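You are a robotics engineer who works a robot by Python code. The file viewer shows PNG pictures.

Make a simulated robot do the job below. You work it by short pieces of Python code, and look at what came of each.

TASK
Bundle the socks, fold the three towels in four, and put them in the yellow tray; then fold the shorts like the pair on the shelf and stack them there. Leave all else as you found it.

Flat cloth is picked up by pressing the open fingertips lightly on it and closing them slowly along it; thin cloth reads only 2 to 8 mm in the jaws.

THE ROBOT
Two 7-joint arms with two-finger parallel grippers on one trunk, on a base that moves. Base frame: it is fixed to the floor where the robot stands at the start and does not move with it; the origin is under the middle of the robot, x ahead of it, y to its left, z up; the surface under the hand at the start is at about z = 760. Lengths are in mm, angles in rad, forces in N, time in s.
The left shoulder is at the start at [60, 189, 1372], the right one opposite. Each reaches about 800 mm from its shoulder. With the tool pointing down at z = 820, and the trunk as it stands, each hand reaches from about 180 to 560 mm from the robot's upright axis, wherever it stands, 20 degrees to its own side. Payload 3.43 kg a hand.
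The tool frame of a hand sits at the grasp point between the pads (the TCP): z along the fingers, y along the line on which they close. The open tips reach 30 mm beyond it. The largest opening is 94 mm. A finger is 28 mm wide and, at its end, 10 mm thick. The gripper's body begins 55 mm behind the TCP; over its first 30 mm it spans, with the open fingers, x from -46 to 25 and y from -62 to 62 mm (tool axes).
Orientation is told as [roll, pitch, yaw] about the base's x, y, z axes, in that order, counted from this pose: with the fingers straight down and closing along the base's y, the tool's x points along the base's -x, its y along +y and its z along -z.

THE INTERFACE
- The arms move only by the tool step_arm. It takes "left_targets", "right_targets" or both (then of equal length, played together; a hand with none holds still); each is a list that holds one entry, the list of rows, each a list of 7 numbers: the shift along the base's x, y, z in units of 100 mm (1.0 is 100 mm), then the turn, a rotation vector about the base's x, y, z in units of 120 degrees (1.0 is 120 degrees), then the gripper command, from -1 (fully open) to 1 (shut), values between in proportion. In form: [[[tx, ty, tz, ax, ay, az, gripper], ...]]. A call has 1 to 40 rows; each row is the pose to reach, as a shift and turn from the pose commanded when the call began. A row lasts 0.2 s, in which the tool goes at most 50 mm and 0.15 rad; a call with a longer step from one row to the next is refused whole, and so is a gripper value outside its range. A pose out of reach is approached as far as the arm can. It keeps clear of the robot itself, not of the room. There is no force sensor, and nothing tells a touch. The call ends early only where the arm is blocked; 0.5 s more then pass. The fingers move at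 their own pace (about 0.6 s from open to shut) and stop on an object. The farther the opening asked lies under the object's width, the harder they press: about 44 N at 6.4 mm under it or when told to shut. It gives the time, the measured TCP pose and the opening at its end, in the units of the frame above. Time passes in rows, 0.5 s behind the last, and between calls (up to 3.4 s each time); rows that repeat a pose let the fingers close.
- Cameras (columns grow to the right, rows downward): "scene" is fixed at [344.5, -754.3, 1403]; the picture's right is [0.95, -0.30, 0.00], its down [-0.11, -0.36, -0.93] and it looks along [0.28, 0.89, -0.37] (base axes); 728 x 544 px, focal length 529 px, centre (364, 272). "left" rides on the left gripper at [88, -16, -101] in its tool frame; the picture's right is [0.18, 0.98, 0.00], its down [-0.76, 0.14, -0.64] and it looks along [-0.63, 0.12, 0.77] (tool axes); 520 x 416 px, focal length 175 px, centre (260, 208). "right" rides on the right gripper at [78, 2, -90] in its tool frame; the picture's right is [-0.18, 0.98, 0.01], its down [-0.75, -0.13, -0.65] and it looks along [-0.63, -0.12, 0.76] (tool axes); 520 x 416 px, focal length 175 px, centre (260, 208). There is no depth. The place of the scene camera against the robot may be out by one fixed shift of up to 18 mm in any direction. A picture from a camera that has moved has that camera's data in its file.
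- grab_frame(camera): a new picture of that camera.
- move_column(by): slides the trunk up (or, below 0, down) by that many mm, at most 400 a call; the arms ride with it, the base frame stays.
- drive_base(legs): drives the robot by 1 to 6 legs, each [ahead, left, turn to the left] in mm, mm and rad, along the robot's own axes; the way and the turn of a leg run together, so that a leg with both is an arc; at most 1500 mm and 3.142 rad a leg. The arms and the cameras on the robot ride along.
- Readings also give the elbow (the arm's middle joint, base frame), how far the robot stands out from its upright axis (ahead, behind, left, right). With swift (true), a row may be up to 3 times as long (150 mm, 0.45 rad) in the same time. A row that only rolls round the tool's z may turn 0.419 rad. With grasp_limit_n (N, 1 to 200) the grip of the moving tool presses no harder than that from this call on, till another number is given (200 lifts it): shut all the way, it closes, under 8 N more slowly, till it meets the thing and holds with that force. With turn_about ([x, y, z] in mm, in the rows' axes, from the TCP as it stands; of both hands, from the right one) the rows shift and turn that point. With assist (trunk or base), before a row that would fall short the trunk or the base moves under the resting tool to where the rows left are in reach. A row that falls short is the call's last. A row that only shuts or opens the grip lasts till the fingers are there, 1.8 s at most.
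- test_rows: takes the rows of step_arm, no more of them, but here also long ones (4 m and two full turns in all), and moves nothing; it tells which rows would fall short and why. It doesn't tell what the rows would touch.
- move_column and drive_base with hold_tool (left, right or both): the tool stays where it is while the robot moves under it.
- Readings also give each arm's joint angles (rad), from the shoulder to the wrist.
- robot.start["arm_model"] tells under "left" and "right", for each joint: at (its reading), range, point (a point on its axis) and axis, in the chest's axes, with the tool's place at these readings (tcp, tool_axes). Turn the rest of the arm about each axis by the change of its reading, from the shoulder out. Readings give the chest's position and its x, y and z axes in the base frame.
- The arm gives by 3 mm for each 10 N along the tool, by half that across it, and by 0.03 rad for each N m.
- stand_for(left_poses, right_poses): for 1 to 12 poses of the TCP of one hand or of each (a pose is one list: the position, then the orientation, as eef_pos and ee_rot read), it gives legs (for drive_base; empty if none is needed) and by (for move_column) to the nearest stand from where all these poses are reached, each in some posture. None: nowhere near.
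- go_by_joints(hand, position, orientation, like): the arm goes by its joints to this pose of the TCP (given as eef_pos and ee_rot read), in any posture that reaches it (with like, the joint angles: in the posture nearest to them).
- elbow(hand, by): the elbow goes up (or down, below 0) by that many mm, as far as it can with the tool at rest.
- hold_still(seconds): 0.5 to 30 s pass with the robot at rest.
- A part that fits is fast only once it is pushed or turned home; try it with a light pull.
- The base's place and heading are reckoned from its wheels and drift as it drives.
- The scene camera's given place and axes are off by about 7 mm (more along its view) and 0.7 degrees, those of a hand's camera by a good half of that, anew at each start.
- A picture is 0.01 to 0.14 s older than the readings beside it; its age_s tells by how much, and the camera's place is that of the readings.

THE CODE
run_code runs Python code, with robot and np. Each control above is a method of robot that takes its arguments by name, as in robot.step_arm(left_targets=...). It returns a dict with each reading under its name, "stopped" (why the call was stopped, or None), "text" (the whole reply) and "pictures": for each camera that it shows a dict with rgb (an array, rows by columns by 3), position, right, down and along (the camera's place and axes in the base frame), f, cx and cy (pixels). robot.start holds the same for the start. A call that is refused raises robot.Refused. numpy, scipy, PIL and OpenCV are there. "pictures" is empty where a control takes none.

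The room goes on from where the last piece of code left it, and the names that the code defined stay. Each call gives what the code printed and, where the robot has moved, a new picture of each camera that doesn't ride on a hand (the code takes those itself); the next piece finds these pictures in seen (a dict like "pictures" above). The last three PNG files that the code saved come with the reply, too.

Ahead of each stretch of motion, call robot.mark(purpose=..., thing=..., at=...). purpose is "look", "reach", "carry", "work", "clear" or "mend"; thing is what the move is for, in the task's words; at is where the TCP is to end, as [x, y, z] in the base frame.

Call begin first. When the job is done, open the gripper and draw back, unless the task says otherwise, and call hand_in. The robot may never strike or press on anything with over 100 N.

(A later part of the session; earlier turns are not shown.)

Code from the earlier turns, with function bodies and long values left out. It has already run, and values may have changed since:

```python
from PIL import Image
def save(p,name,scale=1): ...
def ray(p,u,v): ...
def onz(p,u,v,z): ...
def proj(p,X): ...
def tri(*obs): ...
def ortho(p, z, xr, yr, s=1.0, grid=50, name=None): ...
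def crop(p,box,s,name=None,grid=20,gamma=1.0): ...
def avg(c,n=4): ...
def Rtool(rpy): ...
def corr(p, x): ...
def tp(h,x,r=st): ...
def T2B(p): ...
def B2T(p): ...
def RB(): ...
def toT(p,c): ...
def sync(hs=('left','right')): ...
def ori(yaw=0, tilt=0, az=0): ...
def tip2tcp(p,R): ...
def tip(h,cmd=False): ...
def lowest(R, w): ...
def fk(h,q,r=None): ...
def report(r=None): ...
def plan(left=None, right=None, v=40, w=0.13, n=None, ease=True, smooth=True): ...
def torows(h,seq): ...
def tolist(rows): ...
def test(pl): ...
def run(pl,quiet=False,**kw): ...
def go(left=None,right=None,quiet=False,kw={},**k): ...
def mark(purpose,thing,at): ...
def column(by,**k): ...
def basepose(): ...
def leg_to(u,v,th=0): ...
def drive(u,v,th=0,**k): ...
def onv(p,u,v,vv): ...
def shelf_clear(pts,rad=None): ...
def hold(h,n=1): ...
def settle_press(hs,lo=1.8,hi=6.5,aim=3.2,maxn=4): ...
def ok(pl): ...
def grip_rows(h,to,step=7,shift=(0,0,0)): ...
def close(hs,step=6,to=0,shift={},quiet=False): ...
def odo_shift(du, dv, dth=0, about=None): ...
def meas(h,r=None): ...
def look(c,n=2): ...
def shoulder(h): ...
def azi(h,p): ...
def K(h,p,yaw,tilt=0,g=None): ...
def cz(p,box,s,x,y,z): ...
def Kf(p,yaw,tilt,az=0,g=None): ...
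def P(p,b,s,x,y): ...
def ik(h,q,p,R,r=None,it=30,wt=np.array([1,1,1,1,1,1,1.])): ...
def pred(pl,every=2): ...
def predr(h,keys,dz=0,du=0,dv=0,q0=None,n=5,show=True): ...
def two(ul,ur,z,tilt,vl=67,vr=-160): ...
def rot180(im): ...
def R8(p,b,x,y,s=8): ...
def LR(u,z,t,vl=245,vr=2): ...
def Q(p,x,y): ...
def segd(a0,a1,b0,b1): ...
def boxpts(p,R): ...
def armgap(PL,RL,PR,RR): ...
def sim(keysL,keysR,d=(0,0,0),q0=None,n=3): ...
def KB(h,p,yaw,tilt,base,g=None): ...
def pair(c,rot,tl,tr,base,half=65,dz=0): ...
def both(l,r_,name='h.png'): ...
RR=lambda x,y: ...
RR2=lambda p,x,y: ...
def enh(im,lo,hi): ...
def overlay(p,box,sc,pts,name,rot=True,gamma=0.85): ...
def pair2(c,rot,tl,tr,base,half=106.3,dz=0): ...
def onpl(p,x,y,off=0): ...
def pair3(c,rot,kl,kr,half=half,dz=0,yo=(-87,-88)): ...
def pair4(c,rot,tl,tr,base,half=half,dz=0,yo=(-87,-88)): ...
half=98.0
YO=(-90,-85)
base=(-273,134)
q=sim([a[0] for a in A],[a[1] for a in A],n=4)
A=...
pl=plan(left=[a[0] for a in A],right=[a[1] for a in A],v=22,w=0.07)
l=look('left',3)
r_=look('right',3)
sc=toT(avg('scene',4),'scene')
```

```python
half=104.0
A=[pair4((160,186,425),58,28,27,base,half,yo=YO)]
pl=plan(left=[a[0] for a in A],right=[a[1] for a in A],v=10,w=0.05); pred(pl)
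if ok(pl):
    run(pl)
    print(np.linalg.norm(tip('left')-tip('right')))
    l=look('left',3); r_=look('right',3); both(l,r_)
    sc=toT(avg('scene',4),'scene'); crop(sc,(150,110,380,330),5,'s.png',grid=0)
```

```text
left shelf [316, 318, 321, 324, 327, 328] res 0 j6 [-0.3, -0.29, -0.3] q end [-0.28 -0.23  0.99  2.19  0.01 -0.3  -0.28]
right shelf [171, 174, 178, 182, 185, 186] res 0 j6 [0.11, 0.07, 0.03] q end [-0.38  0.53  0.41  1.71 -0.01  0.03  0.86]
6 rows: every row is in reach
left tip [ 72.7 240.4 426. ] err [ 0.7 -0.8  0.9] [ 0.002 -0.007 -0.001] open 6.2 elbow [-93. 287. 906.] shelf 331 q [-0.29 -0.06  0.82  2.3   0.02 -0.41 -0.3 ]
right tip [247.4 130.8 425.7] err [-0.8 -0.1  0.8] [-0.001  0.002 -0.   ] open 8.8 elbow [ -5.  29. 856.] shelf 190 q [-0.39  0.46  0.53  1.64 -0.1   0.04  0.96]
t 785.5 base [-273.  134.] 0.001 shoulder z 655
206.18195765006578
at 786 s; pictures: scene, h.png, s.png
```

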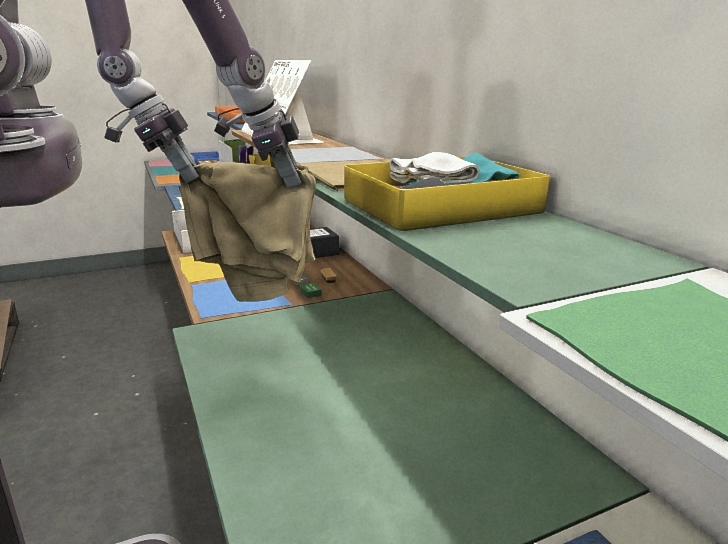

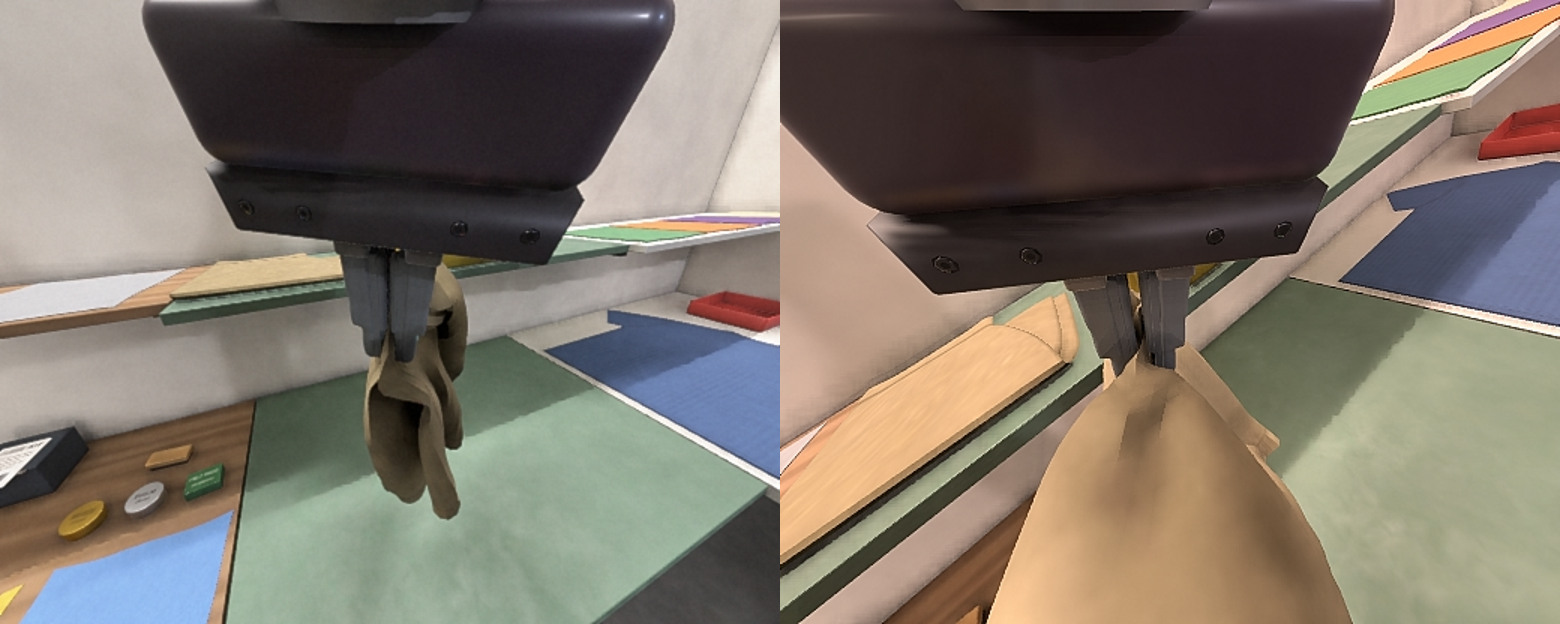

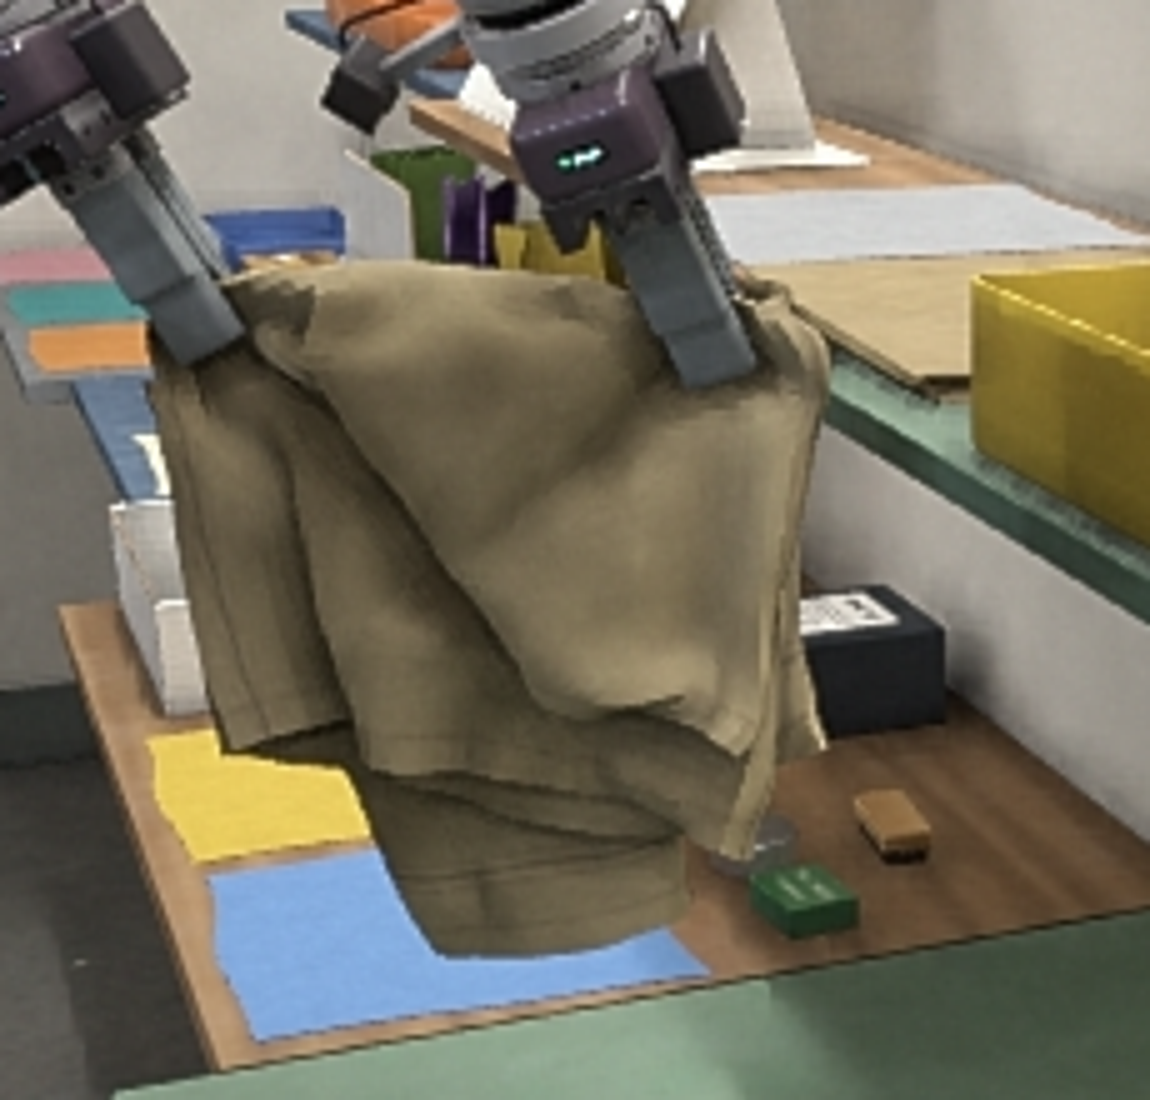

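```python
half=102.5
c0=np.array([160,186,425.]); rot=58
n=np.array([np.cos(np.radians(rot)),np.sin(np.radians(rot)),0])
kl,kr=pair4(c0,rot,28,20,base,half,yo=YO)
pre=plan(left=[kl],right=[kr],n=2,ease=False)
seq=[(-25,0),(-25,0),(25,0),(25,0),(-25,0),(-25,0),(25,0),(25,0),(0,0),(0,0)]
pl={}
for h,k in(('left',kl),('right',kr)):
    p=np.array(k[0])-30*k[1][:,2]
    pl[h]=pre[h]+[(p+n*a+[0,0,b],k[1],0) for a,b in seq]
pred(pl)
if ok(pl):
    mark('mend','shorts',(160,186,452))
    run(pl,swift=True)
    ims=[]
    for i in range(3):
        s_=robot.grab_frame(camera='scene')['pictures']['scene']; ims.append(Image.fromarray(s_['rgb']).crop((150,130,350,330)).resize((520,520),Image.BICUBIC))
    im=Image.new('RGB',(1560,520)); [im.paste(a,(520*i,0)) for i,a in enumerate(ims)]; im.save('a.png')
    l=look('left',1); r_=look('right',1); both(l,r_)
    sc=toT(avg('scene',2),'scene'); crop(sc,(150,110,380,330),5,'s.png',grid=0)
```

```text
left shelf [328, 327, 338, 338, 316, 316, 339, 339, 316, 316, 327, 327] res 0 j6 [-0.4, -0.41, -0.37, -0.39, -0.35, -0.35] q end [-0.28 -0.14  0.91  2.23  0.   -0.35 -0.28]
right shelf [185, 184, 191, 191, 177, 177, 191, 191, 177, 177, 184, 184] res 0 j6 [0.14, 0.19, 0.29, 0.19, 0.29, 0.23] q end [-0.39  0.58  0.37  1.62 -0.01  0.23  0.87]
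12 rows: every row is in reach
left tip [ 72.4 238.7 426. ] err [-0.7 -1.6  1. ] [-0.002 -0.002  0.001] open 6.2 elbow [-96. 288. 905.] shelf 331 q [-0.3  -0.09  0.84  2.28  0.02 -0.39 -0.28]
right tip [247.  131.8 425.6] err [0.1 0.2 0.6] [-0.004 -0.001 -0.002] open 8.8 elbow [  3.  33. 852.] shelf 186 q [-0.39  0.52  0.46  1.56 -0.03  0.25  0.89]
t 789.6 base [-273.  134.] -0.001 shoulder z 655
at 794 s; pictures: scene, a.png, h.png, s.png
```

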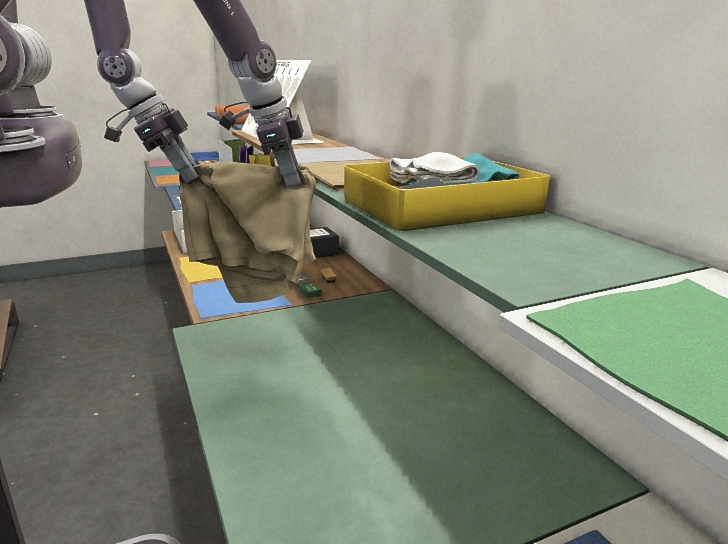

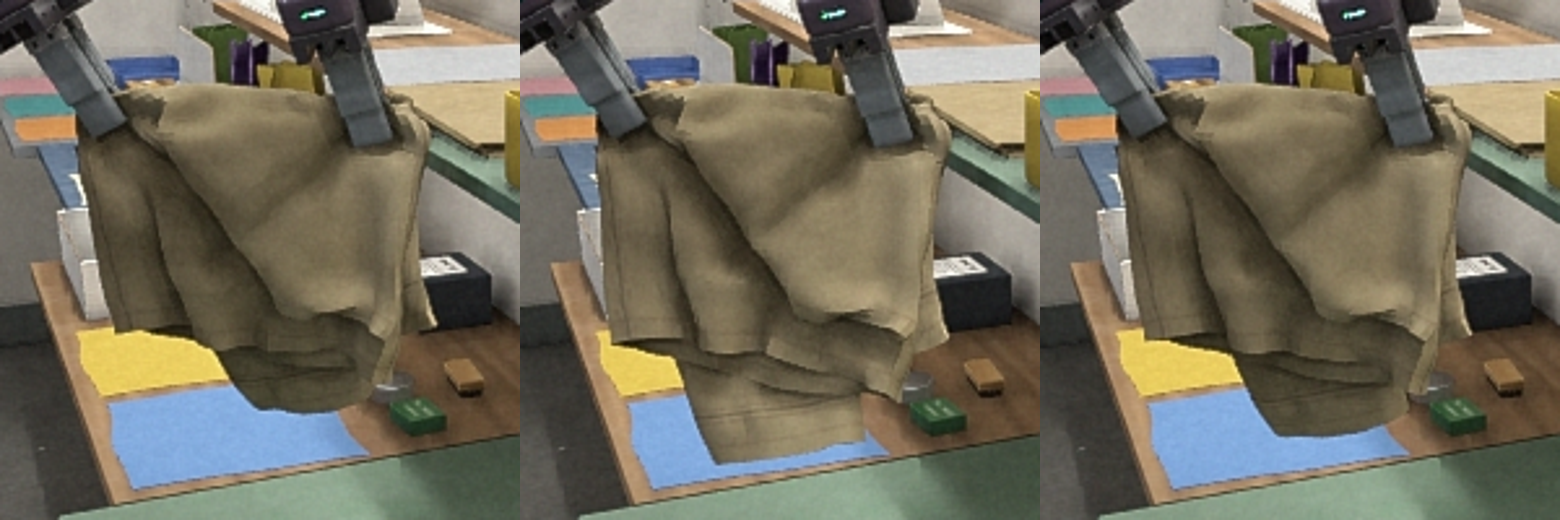

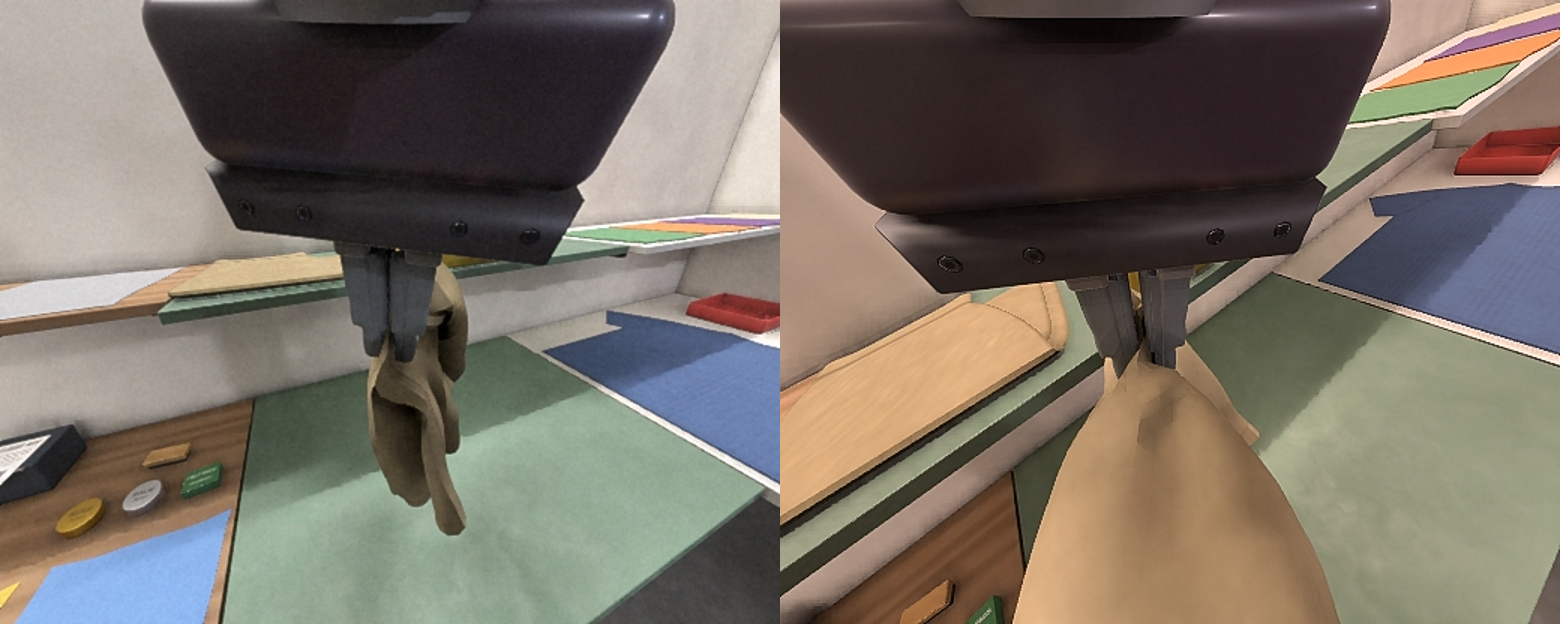

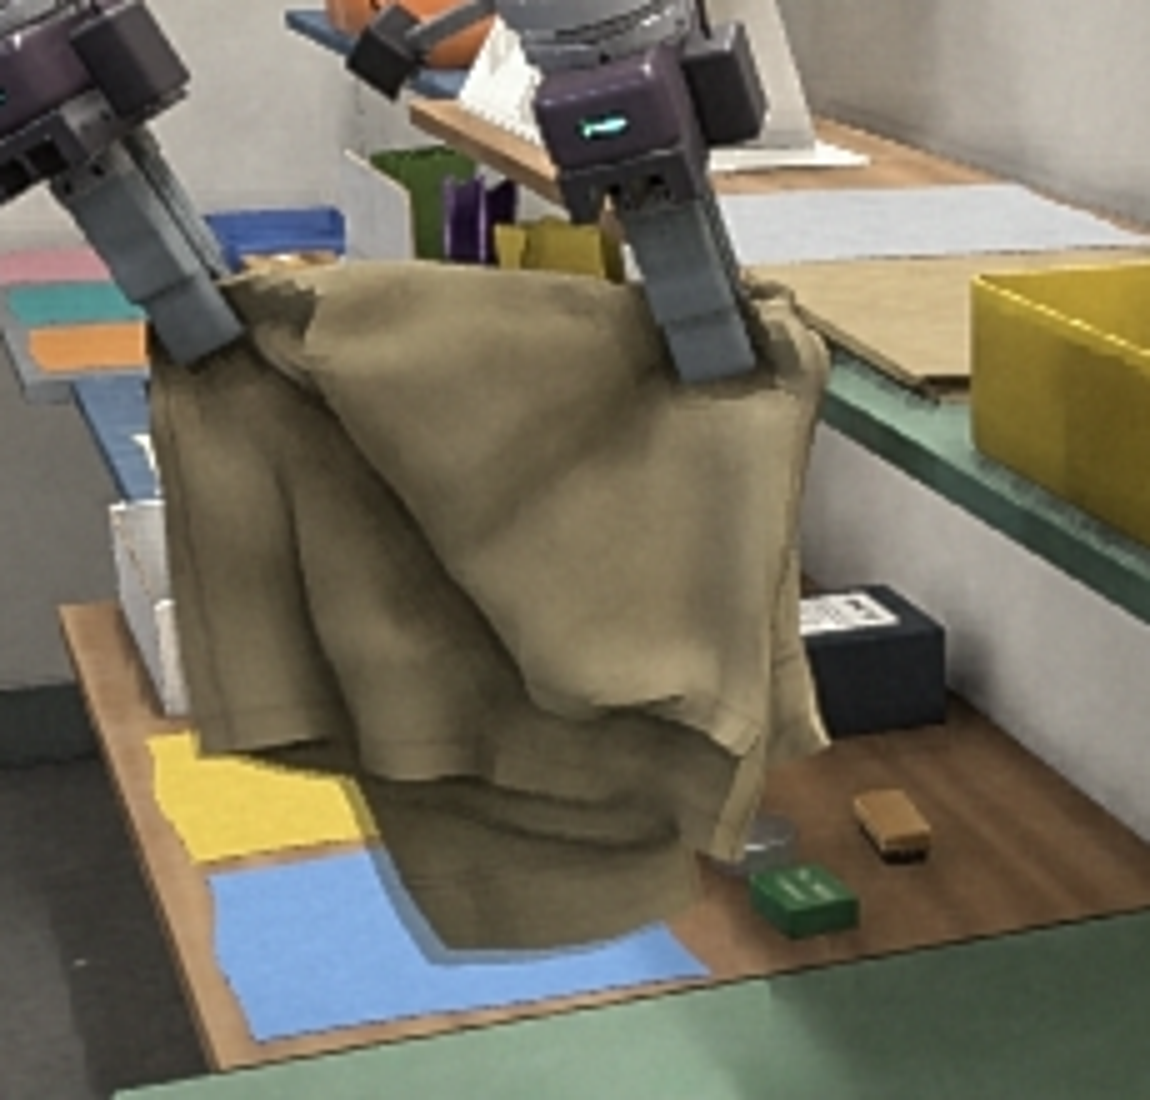

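```python
half=101.0; rot=70
n=np.array([np.cos(np.radians(rot)),np.sin(np.radians(rot)),0]); e=np.array([-np.sin(np.radians(rot)),np.cos(np.radians(rot)),0])
cE=np.array([130,280,0.])-e*half
print(cE)
S0=pair4(cE-n*275+[18,0,472],rot,26,16,base,half,yo=YO)
q=sim([S0[0]],[S0[1]],n=5)
Ls=[pair4(cE-n*d+[du,0,z],rot,tl,tr,base,half,yo=YO) for d,du,z,tl,tr in[(190,12,205,26,16),(100,6,130,26,20),(0,0,45,24,24)]]
# after column the same joints, hands 200 lower
q2=sim([a[0] for a in Ls],[a[1] for a in Ls],d=(0,0,-200),q0=q,n=4)
```

```text
[224.909 245.456   0.   ]
[ 54.  22. 472.] [244. -48. 472.] res 0 gap 94 54 shelf 194 qL [-0.9  2.1  0.5 -0.   0. ] qR [-0.   1.7  0.   0.4  0.3]
[ 77. 101. 205.] [267.  32. 205.] res 0 gap 95 56 shelf 54 qL [-0.7  1.6  0.3 -0.  -0. ] qR [-0.2  1.5 -0.   0.3  0.4]
[102. 186. 130.] [292. 117. 130.] res 6 gap 98 57 shelf 53 qL [-0.4  1.4  0.  -0.2  0. ] qR [-0.3  1.3 -0.   0.2  0.6]
[130. 280.  45.] [320. 211.  45.] res 0 gap 91 50 shelf 70 qL [-0.1  1.1  0.  -0.3 -0.2] qR [-0.5  0.9 -0.   0.2  0.7]
at 794 s; pictures: none, as the robot has not moved
```

```python
S0=pair4(cE-n*270+[14,0,474],rot,38,18,base,half,yo=YO)
pl=plan(left=[S0[0]],right=[S0[1]],v=26,w=0.08); pred(pl)
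q=sim([S0[0]],[S0[1]],n=5)
Ls=[pair4(cE-n*d+[du,0,z],rot,tl,tr,base,half,yo=YO) for d,du,z,tl,tr in[(190,9,205,36,18),(100,4,130,31,21),(0,0,45,25,24)]]
q2=sim([a[0] for a in Ls],[a[1] for a in Ls],d=(0,0,-200),q0=q,n=4)
if ok(pl):
    mark('mend','shorts',(215,245,72))
    run(pl)
    column(-200)
    sc=toT(avg('scene',2),'scene'); crop(sc,(150,220,400,470),4.4,'s.png',grid=0)
```

```text
left shelf [329, 332, 335, 339, 343, 346, 350, 353, 356, 357] res 0 j6 [-0.38, -0.34, -0.32, -0.32, -0.33] q end [-0.85 -0.01  0.74  2.08  0.02 -0.33  0.48]
right shelf [186, 190, 196, 201, 207, 212, 218, 223, 228, 230] res 0 j6 [0.25, 0.26, 0.28, 0.3, 0.33] q end [-0.03  0.33  0.45  1.71  0.    0.33  0.29]
[ 52.  26. 474.] [241. -43. 474.] res 0 gap 109 68 shelf 194 qL [-0.9  2.1  0.  -0.3  0.5] qR [-0.   1.7  0.   0.3  0.3]
[ 74. 101. 205.] [264.  32. 205.] res 0 gap 112 70 shelf 63 qL [-0.7  2.1  0.  -0.6  0.3] qR [-0.2  1.6 -0.   0.2  0.4]
[100. 186. 130.] [290. 117. 130.] res 0 gap 95 64 shelf 61 qL [-0.4  1.9  0.  -0.6  0.1] qR [-0.3  1.3 -0.   0.1  0.6]
[130. 280.  45.] [320. 211.  45.] res 0 gap 90 52 shelf 74 qL [-0.1  1.6  0.  -0.6 -0.2] qR [-0.5  0.9 -0.   0.2  0.7]
10 rows: every row is in reach
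left tip [ 51.9  25.6 474. ] err [ 0.2 -0.8  0.1] [ 0.004 -0.001  0.003] open 6.2 elbow [-125.  221.  913.] shelf 360 q [-0.86  0.    0.73  2.09  0.04 -0.34  0.46]
right tip [241.8 -43.7 475.1] err [ 0.2 -0.8  1.1] [ 0.001 -0.003 -0.006] open 8.6 elbow [-24. -51. 895.] shelf 232 q [-0.03  0.31  0.5   1.69 -0.01  0.33  0.3 ]
t 799.3 base [-273.  134.] -0.001 shoulder z 658
left tip [ 51.7  26.  275.1] err [0. 0. 0.] [0. 0. 0.] open 6.2 elbow [-126.  222.  713.] shelf 296 q [-0.86  0.    0.73  2.09  0.05 -0.34  0.46]
right tip [240.9 -44.1 275.5] err [0. 0. 0.] [0. 0. 0.] open 8.6 elbow [-26. -51. 696.] shelf 96 q [-0.03  0.3   0.5   1.69 -0.    0.33  0.3 ]
t 803.5 base [-273.  134.] -0.001 shoulder z 458
at 804 s; pictures: scene, s.png
```

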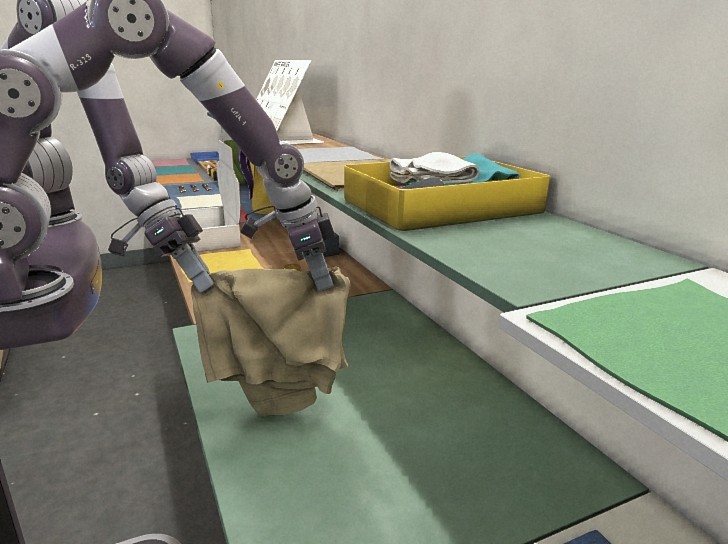

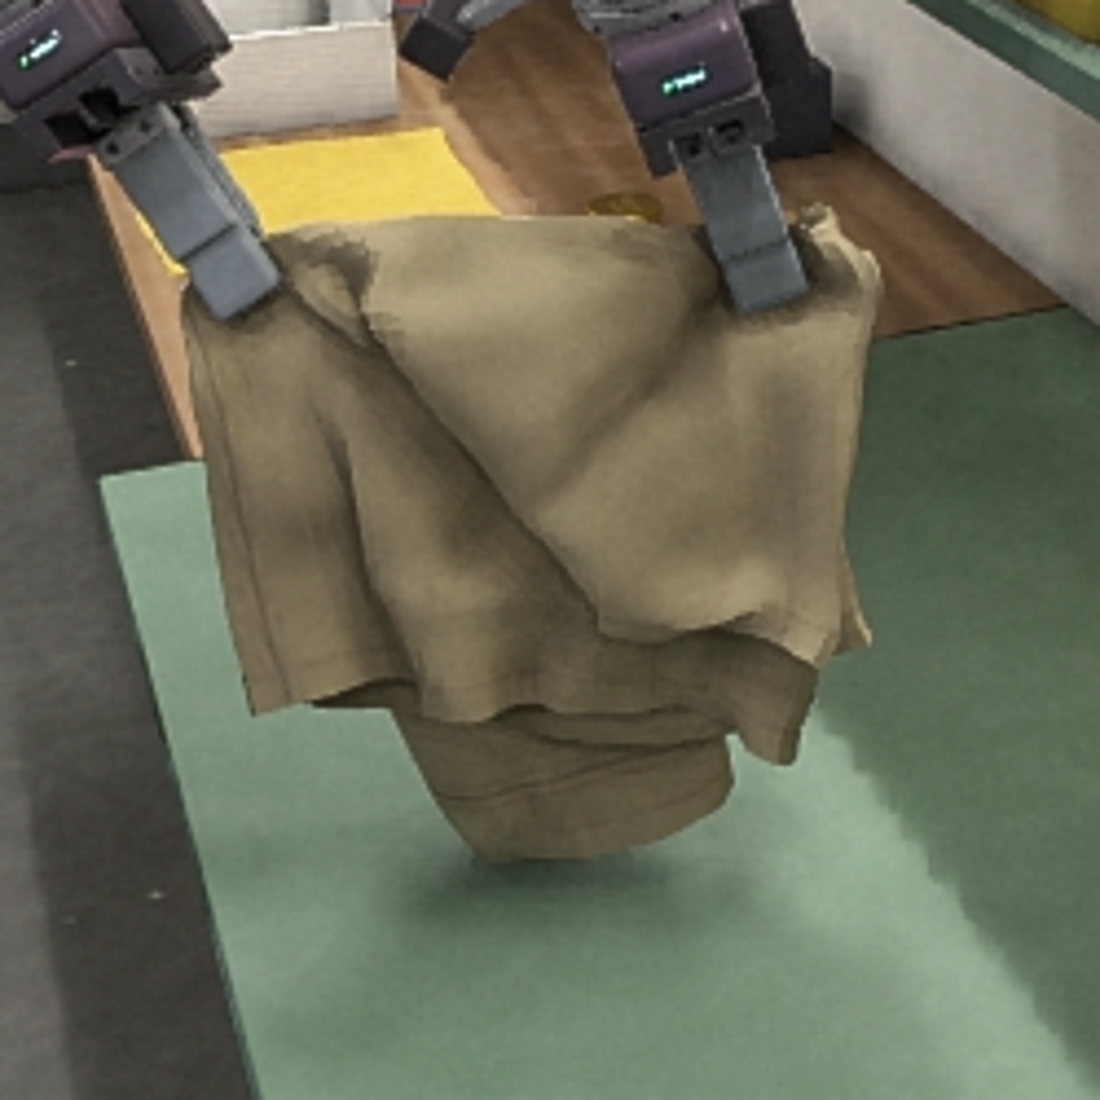

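```python
Ls=[pair4(cE-n*d+[du,0,z],rot,tl,tr,base,half,yo=YO) for d,du,z,tl,tr in[(190,9,205,35,18),(95,4,115,30,20),(0,0,40,24,22)]]
pl=plan(left=[a[0] for a in Ls],right=[a[1] for a in Ls],v=28,w=0.08); pred(pl)
if ok(pl):
    run(pl)
    l=look('left',2); r_=look('right',2); both(l,r_)
    sc=toT(avg('scene',3),'scene'); crop(sc,(200,280,400,430),6,'s.png',grid=20)
```

```text
left shelf [292, 288, 284, 280, 277, 274, 271, 270, 269, 269, 257, 245, 232, 224, 219] res 0 j6 [-0.36, -0.45, -0.55, -0.61, -0.65, -0.64, -0.6, -0.57] q end [-0.12  0.68  0.99  1.62 -0.01 -0.57 -0.23]
right shelf [89, 81, 73, 67, 62, 61, 63, 66, 69, 72, 75, 79, 83, 87, 90] res 0 j6 [0.32, 0.28, 0.24, 0.2, 0.18, 0.19, 0.24, 0.29] q end [-0.46  1.34  0.32  0.81 -0.01  0.29  0.74]
15 rows: every row is in reach
left tip [130.  279.1  39.3] err [-0.  -0.7 -0.7] [-0.007  0.    -0.004] open 6.0 elbow [ 40. 292. 534.] shelf 220 q [-0.12  0.67  1.    1.63 -0.01 -0.58 -0.22]
right tip [319.7 212.1  40. ] err [0.  1.2 0.1] [-0.003  0.005  0.005] open 8.6 elbow [ 66.  85. 451.] shelf 89 q [-0.47  1.32  0.32  0.83 -0.01  0.29  0.74]
t 807.8 base [-273.  134.] 0.001 shoulder z 458
at 808 s; pictures: scene, h.png, s.png
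```

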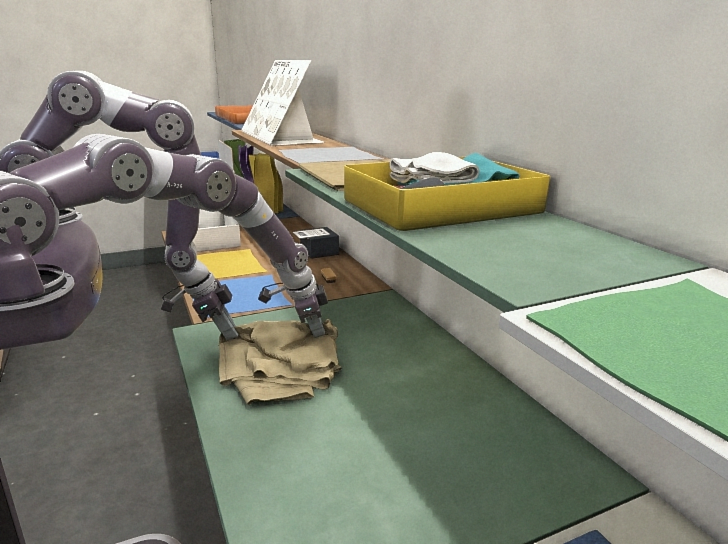

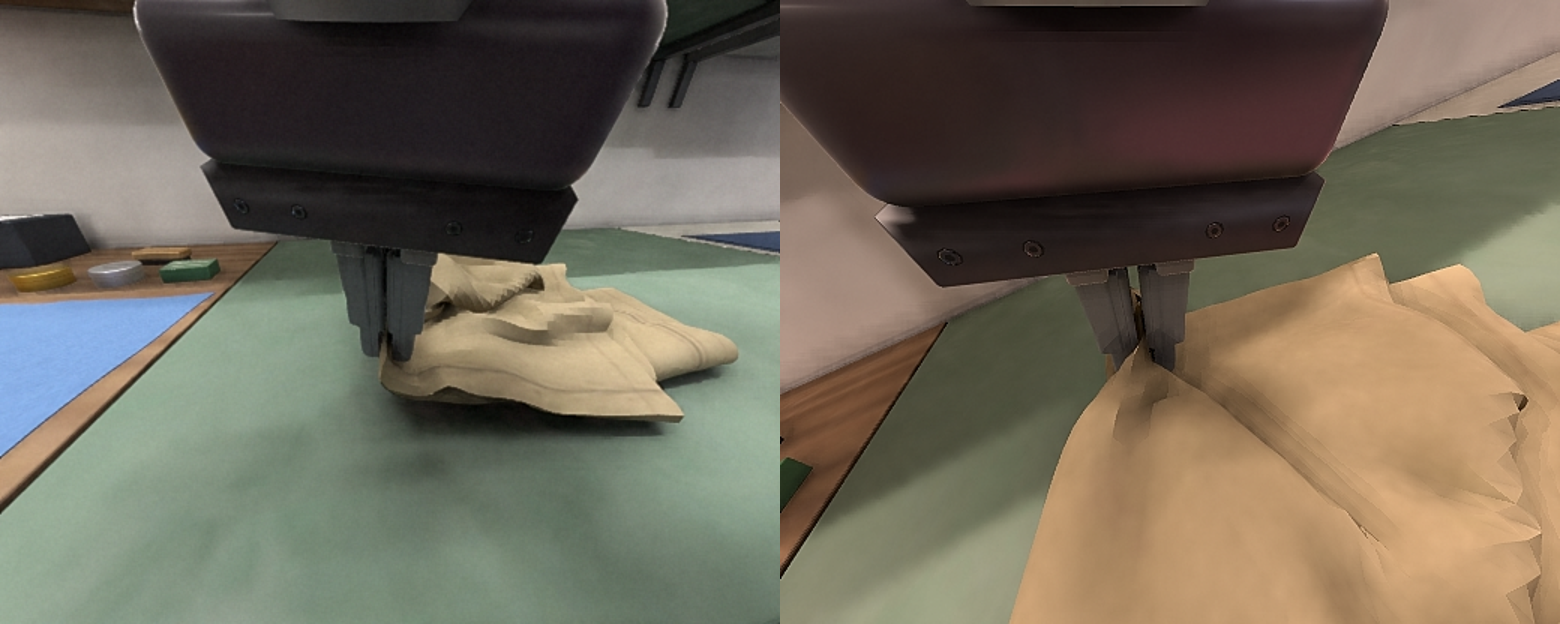

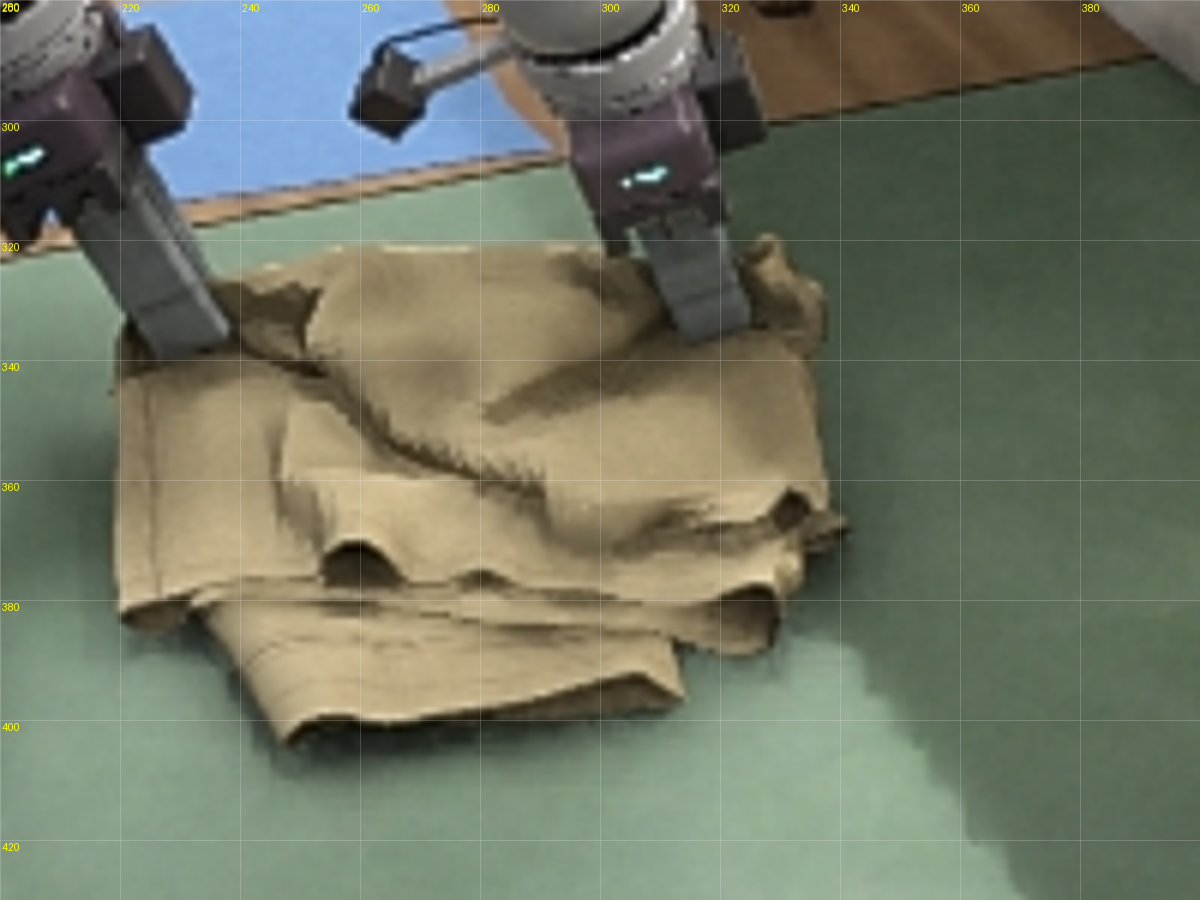

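```python
P1=onz(sc,248,404,3); P2=onz(sc,233,380,10); P3=onz(sc,314,396,3); print(P1,P2,P3)
pr=tip('right',True)
keys=[(pr+[0,0,6],None,44),(pr+[-6,-4,50],None,48),K('right',(235,110,112),35,14,48),K('right',(P1[0]+8,P1[1]+14,75),90,6,48)]
pl=plan(right=keys,v=[14,28,40,36],w=0.12); pred(pl)
if ok(pl):
    mark('reach','shorts',(P1[0]+8,P1[1]+14,105))
    run(pl)
    r_=look('right',3)
    Image.fromarray(r_['rgb']).rotate(180).resize((1300,1040),Image.BICUBIC).save('a.png')
    ortho(r_,8,(20,380),(-60,300),2.8,20,'o.png')
    sc=toT(avg('scene',3),'scene'); crop(sc,(200,280,400,430),6,'s.png',grid=0)
```

```text
[101.282  42.805   3.   ] [ 90.122 131.919  10.   ] [232.835  15.46    3.   ]
right shelf [89, 88, 83, 68, 65, 64, 67, 71, 78, 86, 94, 104, 112, 122, 133, 144, 157, 170, 184, 195, 200] res 0 j6 [0.28, 0.28, 0.28, 0.27, 0.24, 0.2, 0.17, 0.14, 0.11, 0.07, 0.02] q end [-0.33  0.56  0.91  1.55  0.1   0.02 -1.33]
21 rows: every row is in reach
left tip [130.1 279.5  39.3] err [ 0.1 -0.3 -0.7] [-0.005 -0.    -0.002] open 6.0 elbow [ 40. 293. 534.] shelf 220 q [-0.12  0.67  1.    1.63 -0.01 -0.57 -0.22]
right tip [109.6  58.3  75.6] err [0.1 1.3 0.6] [ 0.004 -0.006  0.009] open 48.6 elbow [ 19.  26. 575.] shelf 203 q [-0.34  0.55  0.93  1.54  0.1   0.01 -1.34]
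t 812.5 base [-273.  134.] -0.001 shoulder z 458
at 812 s; pictures: scene, a.png, o.png, s.png
```

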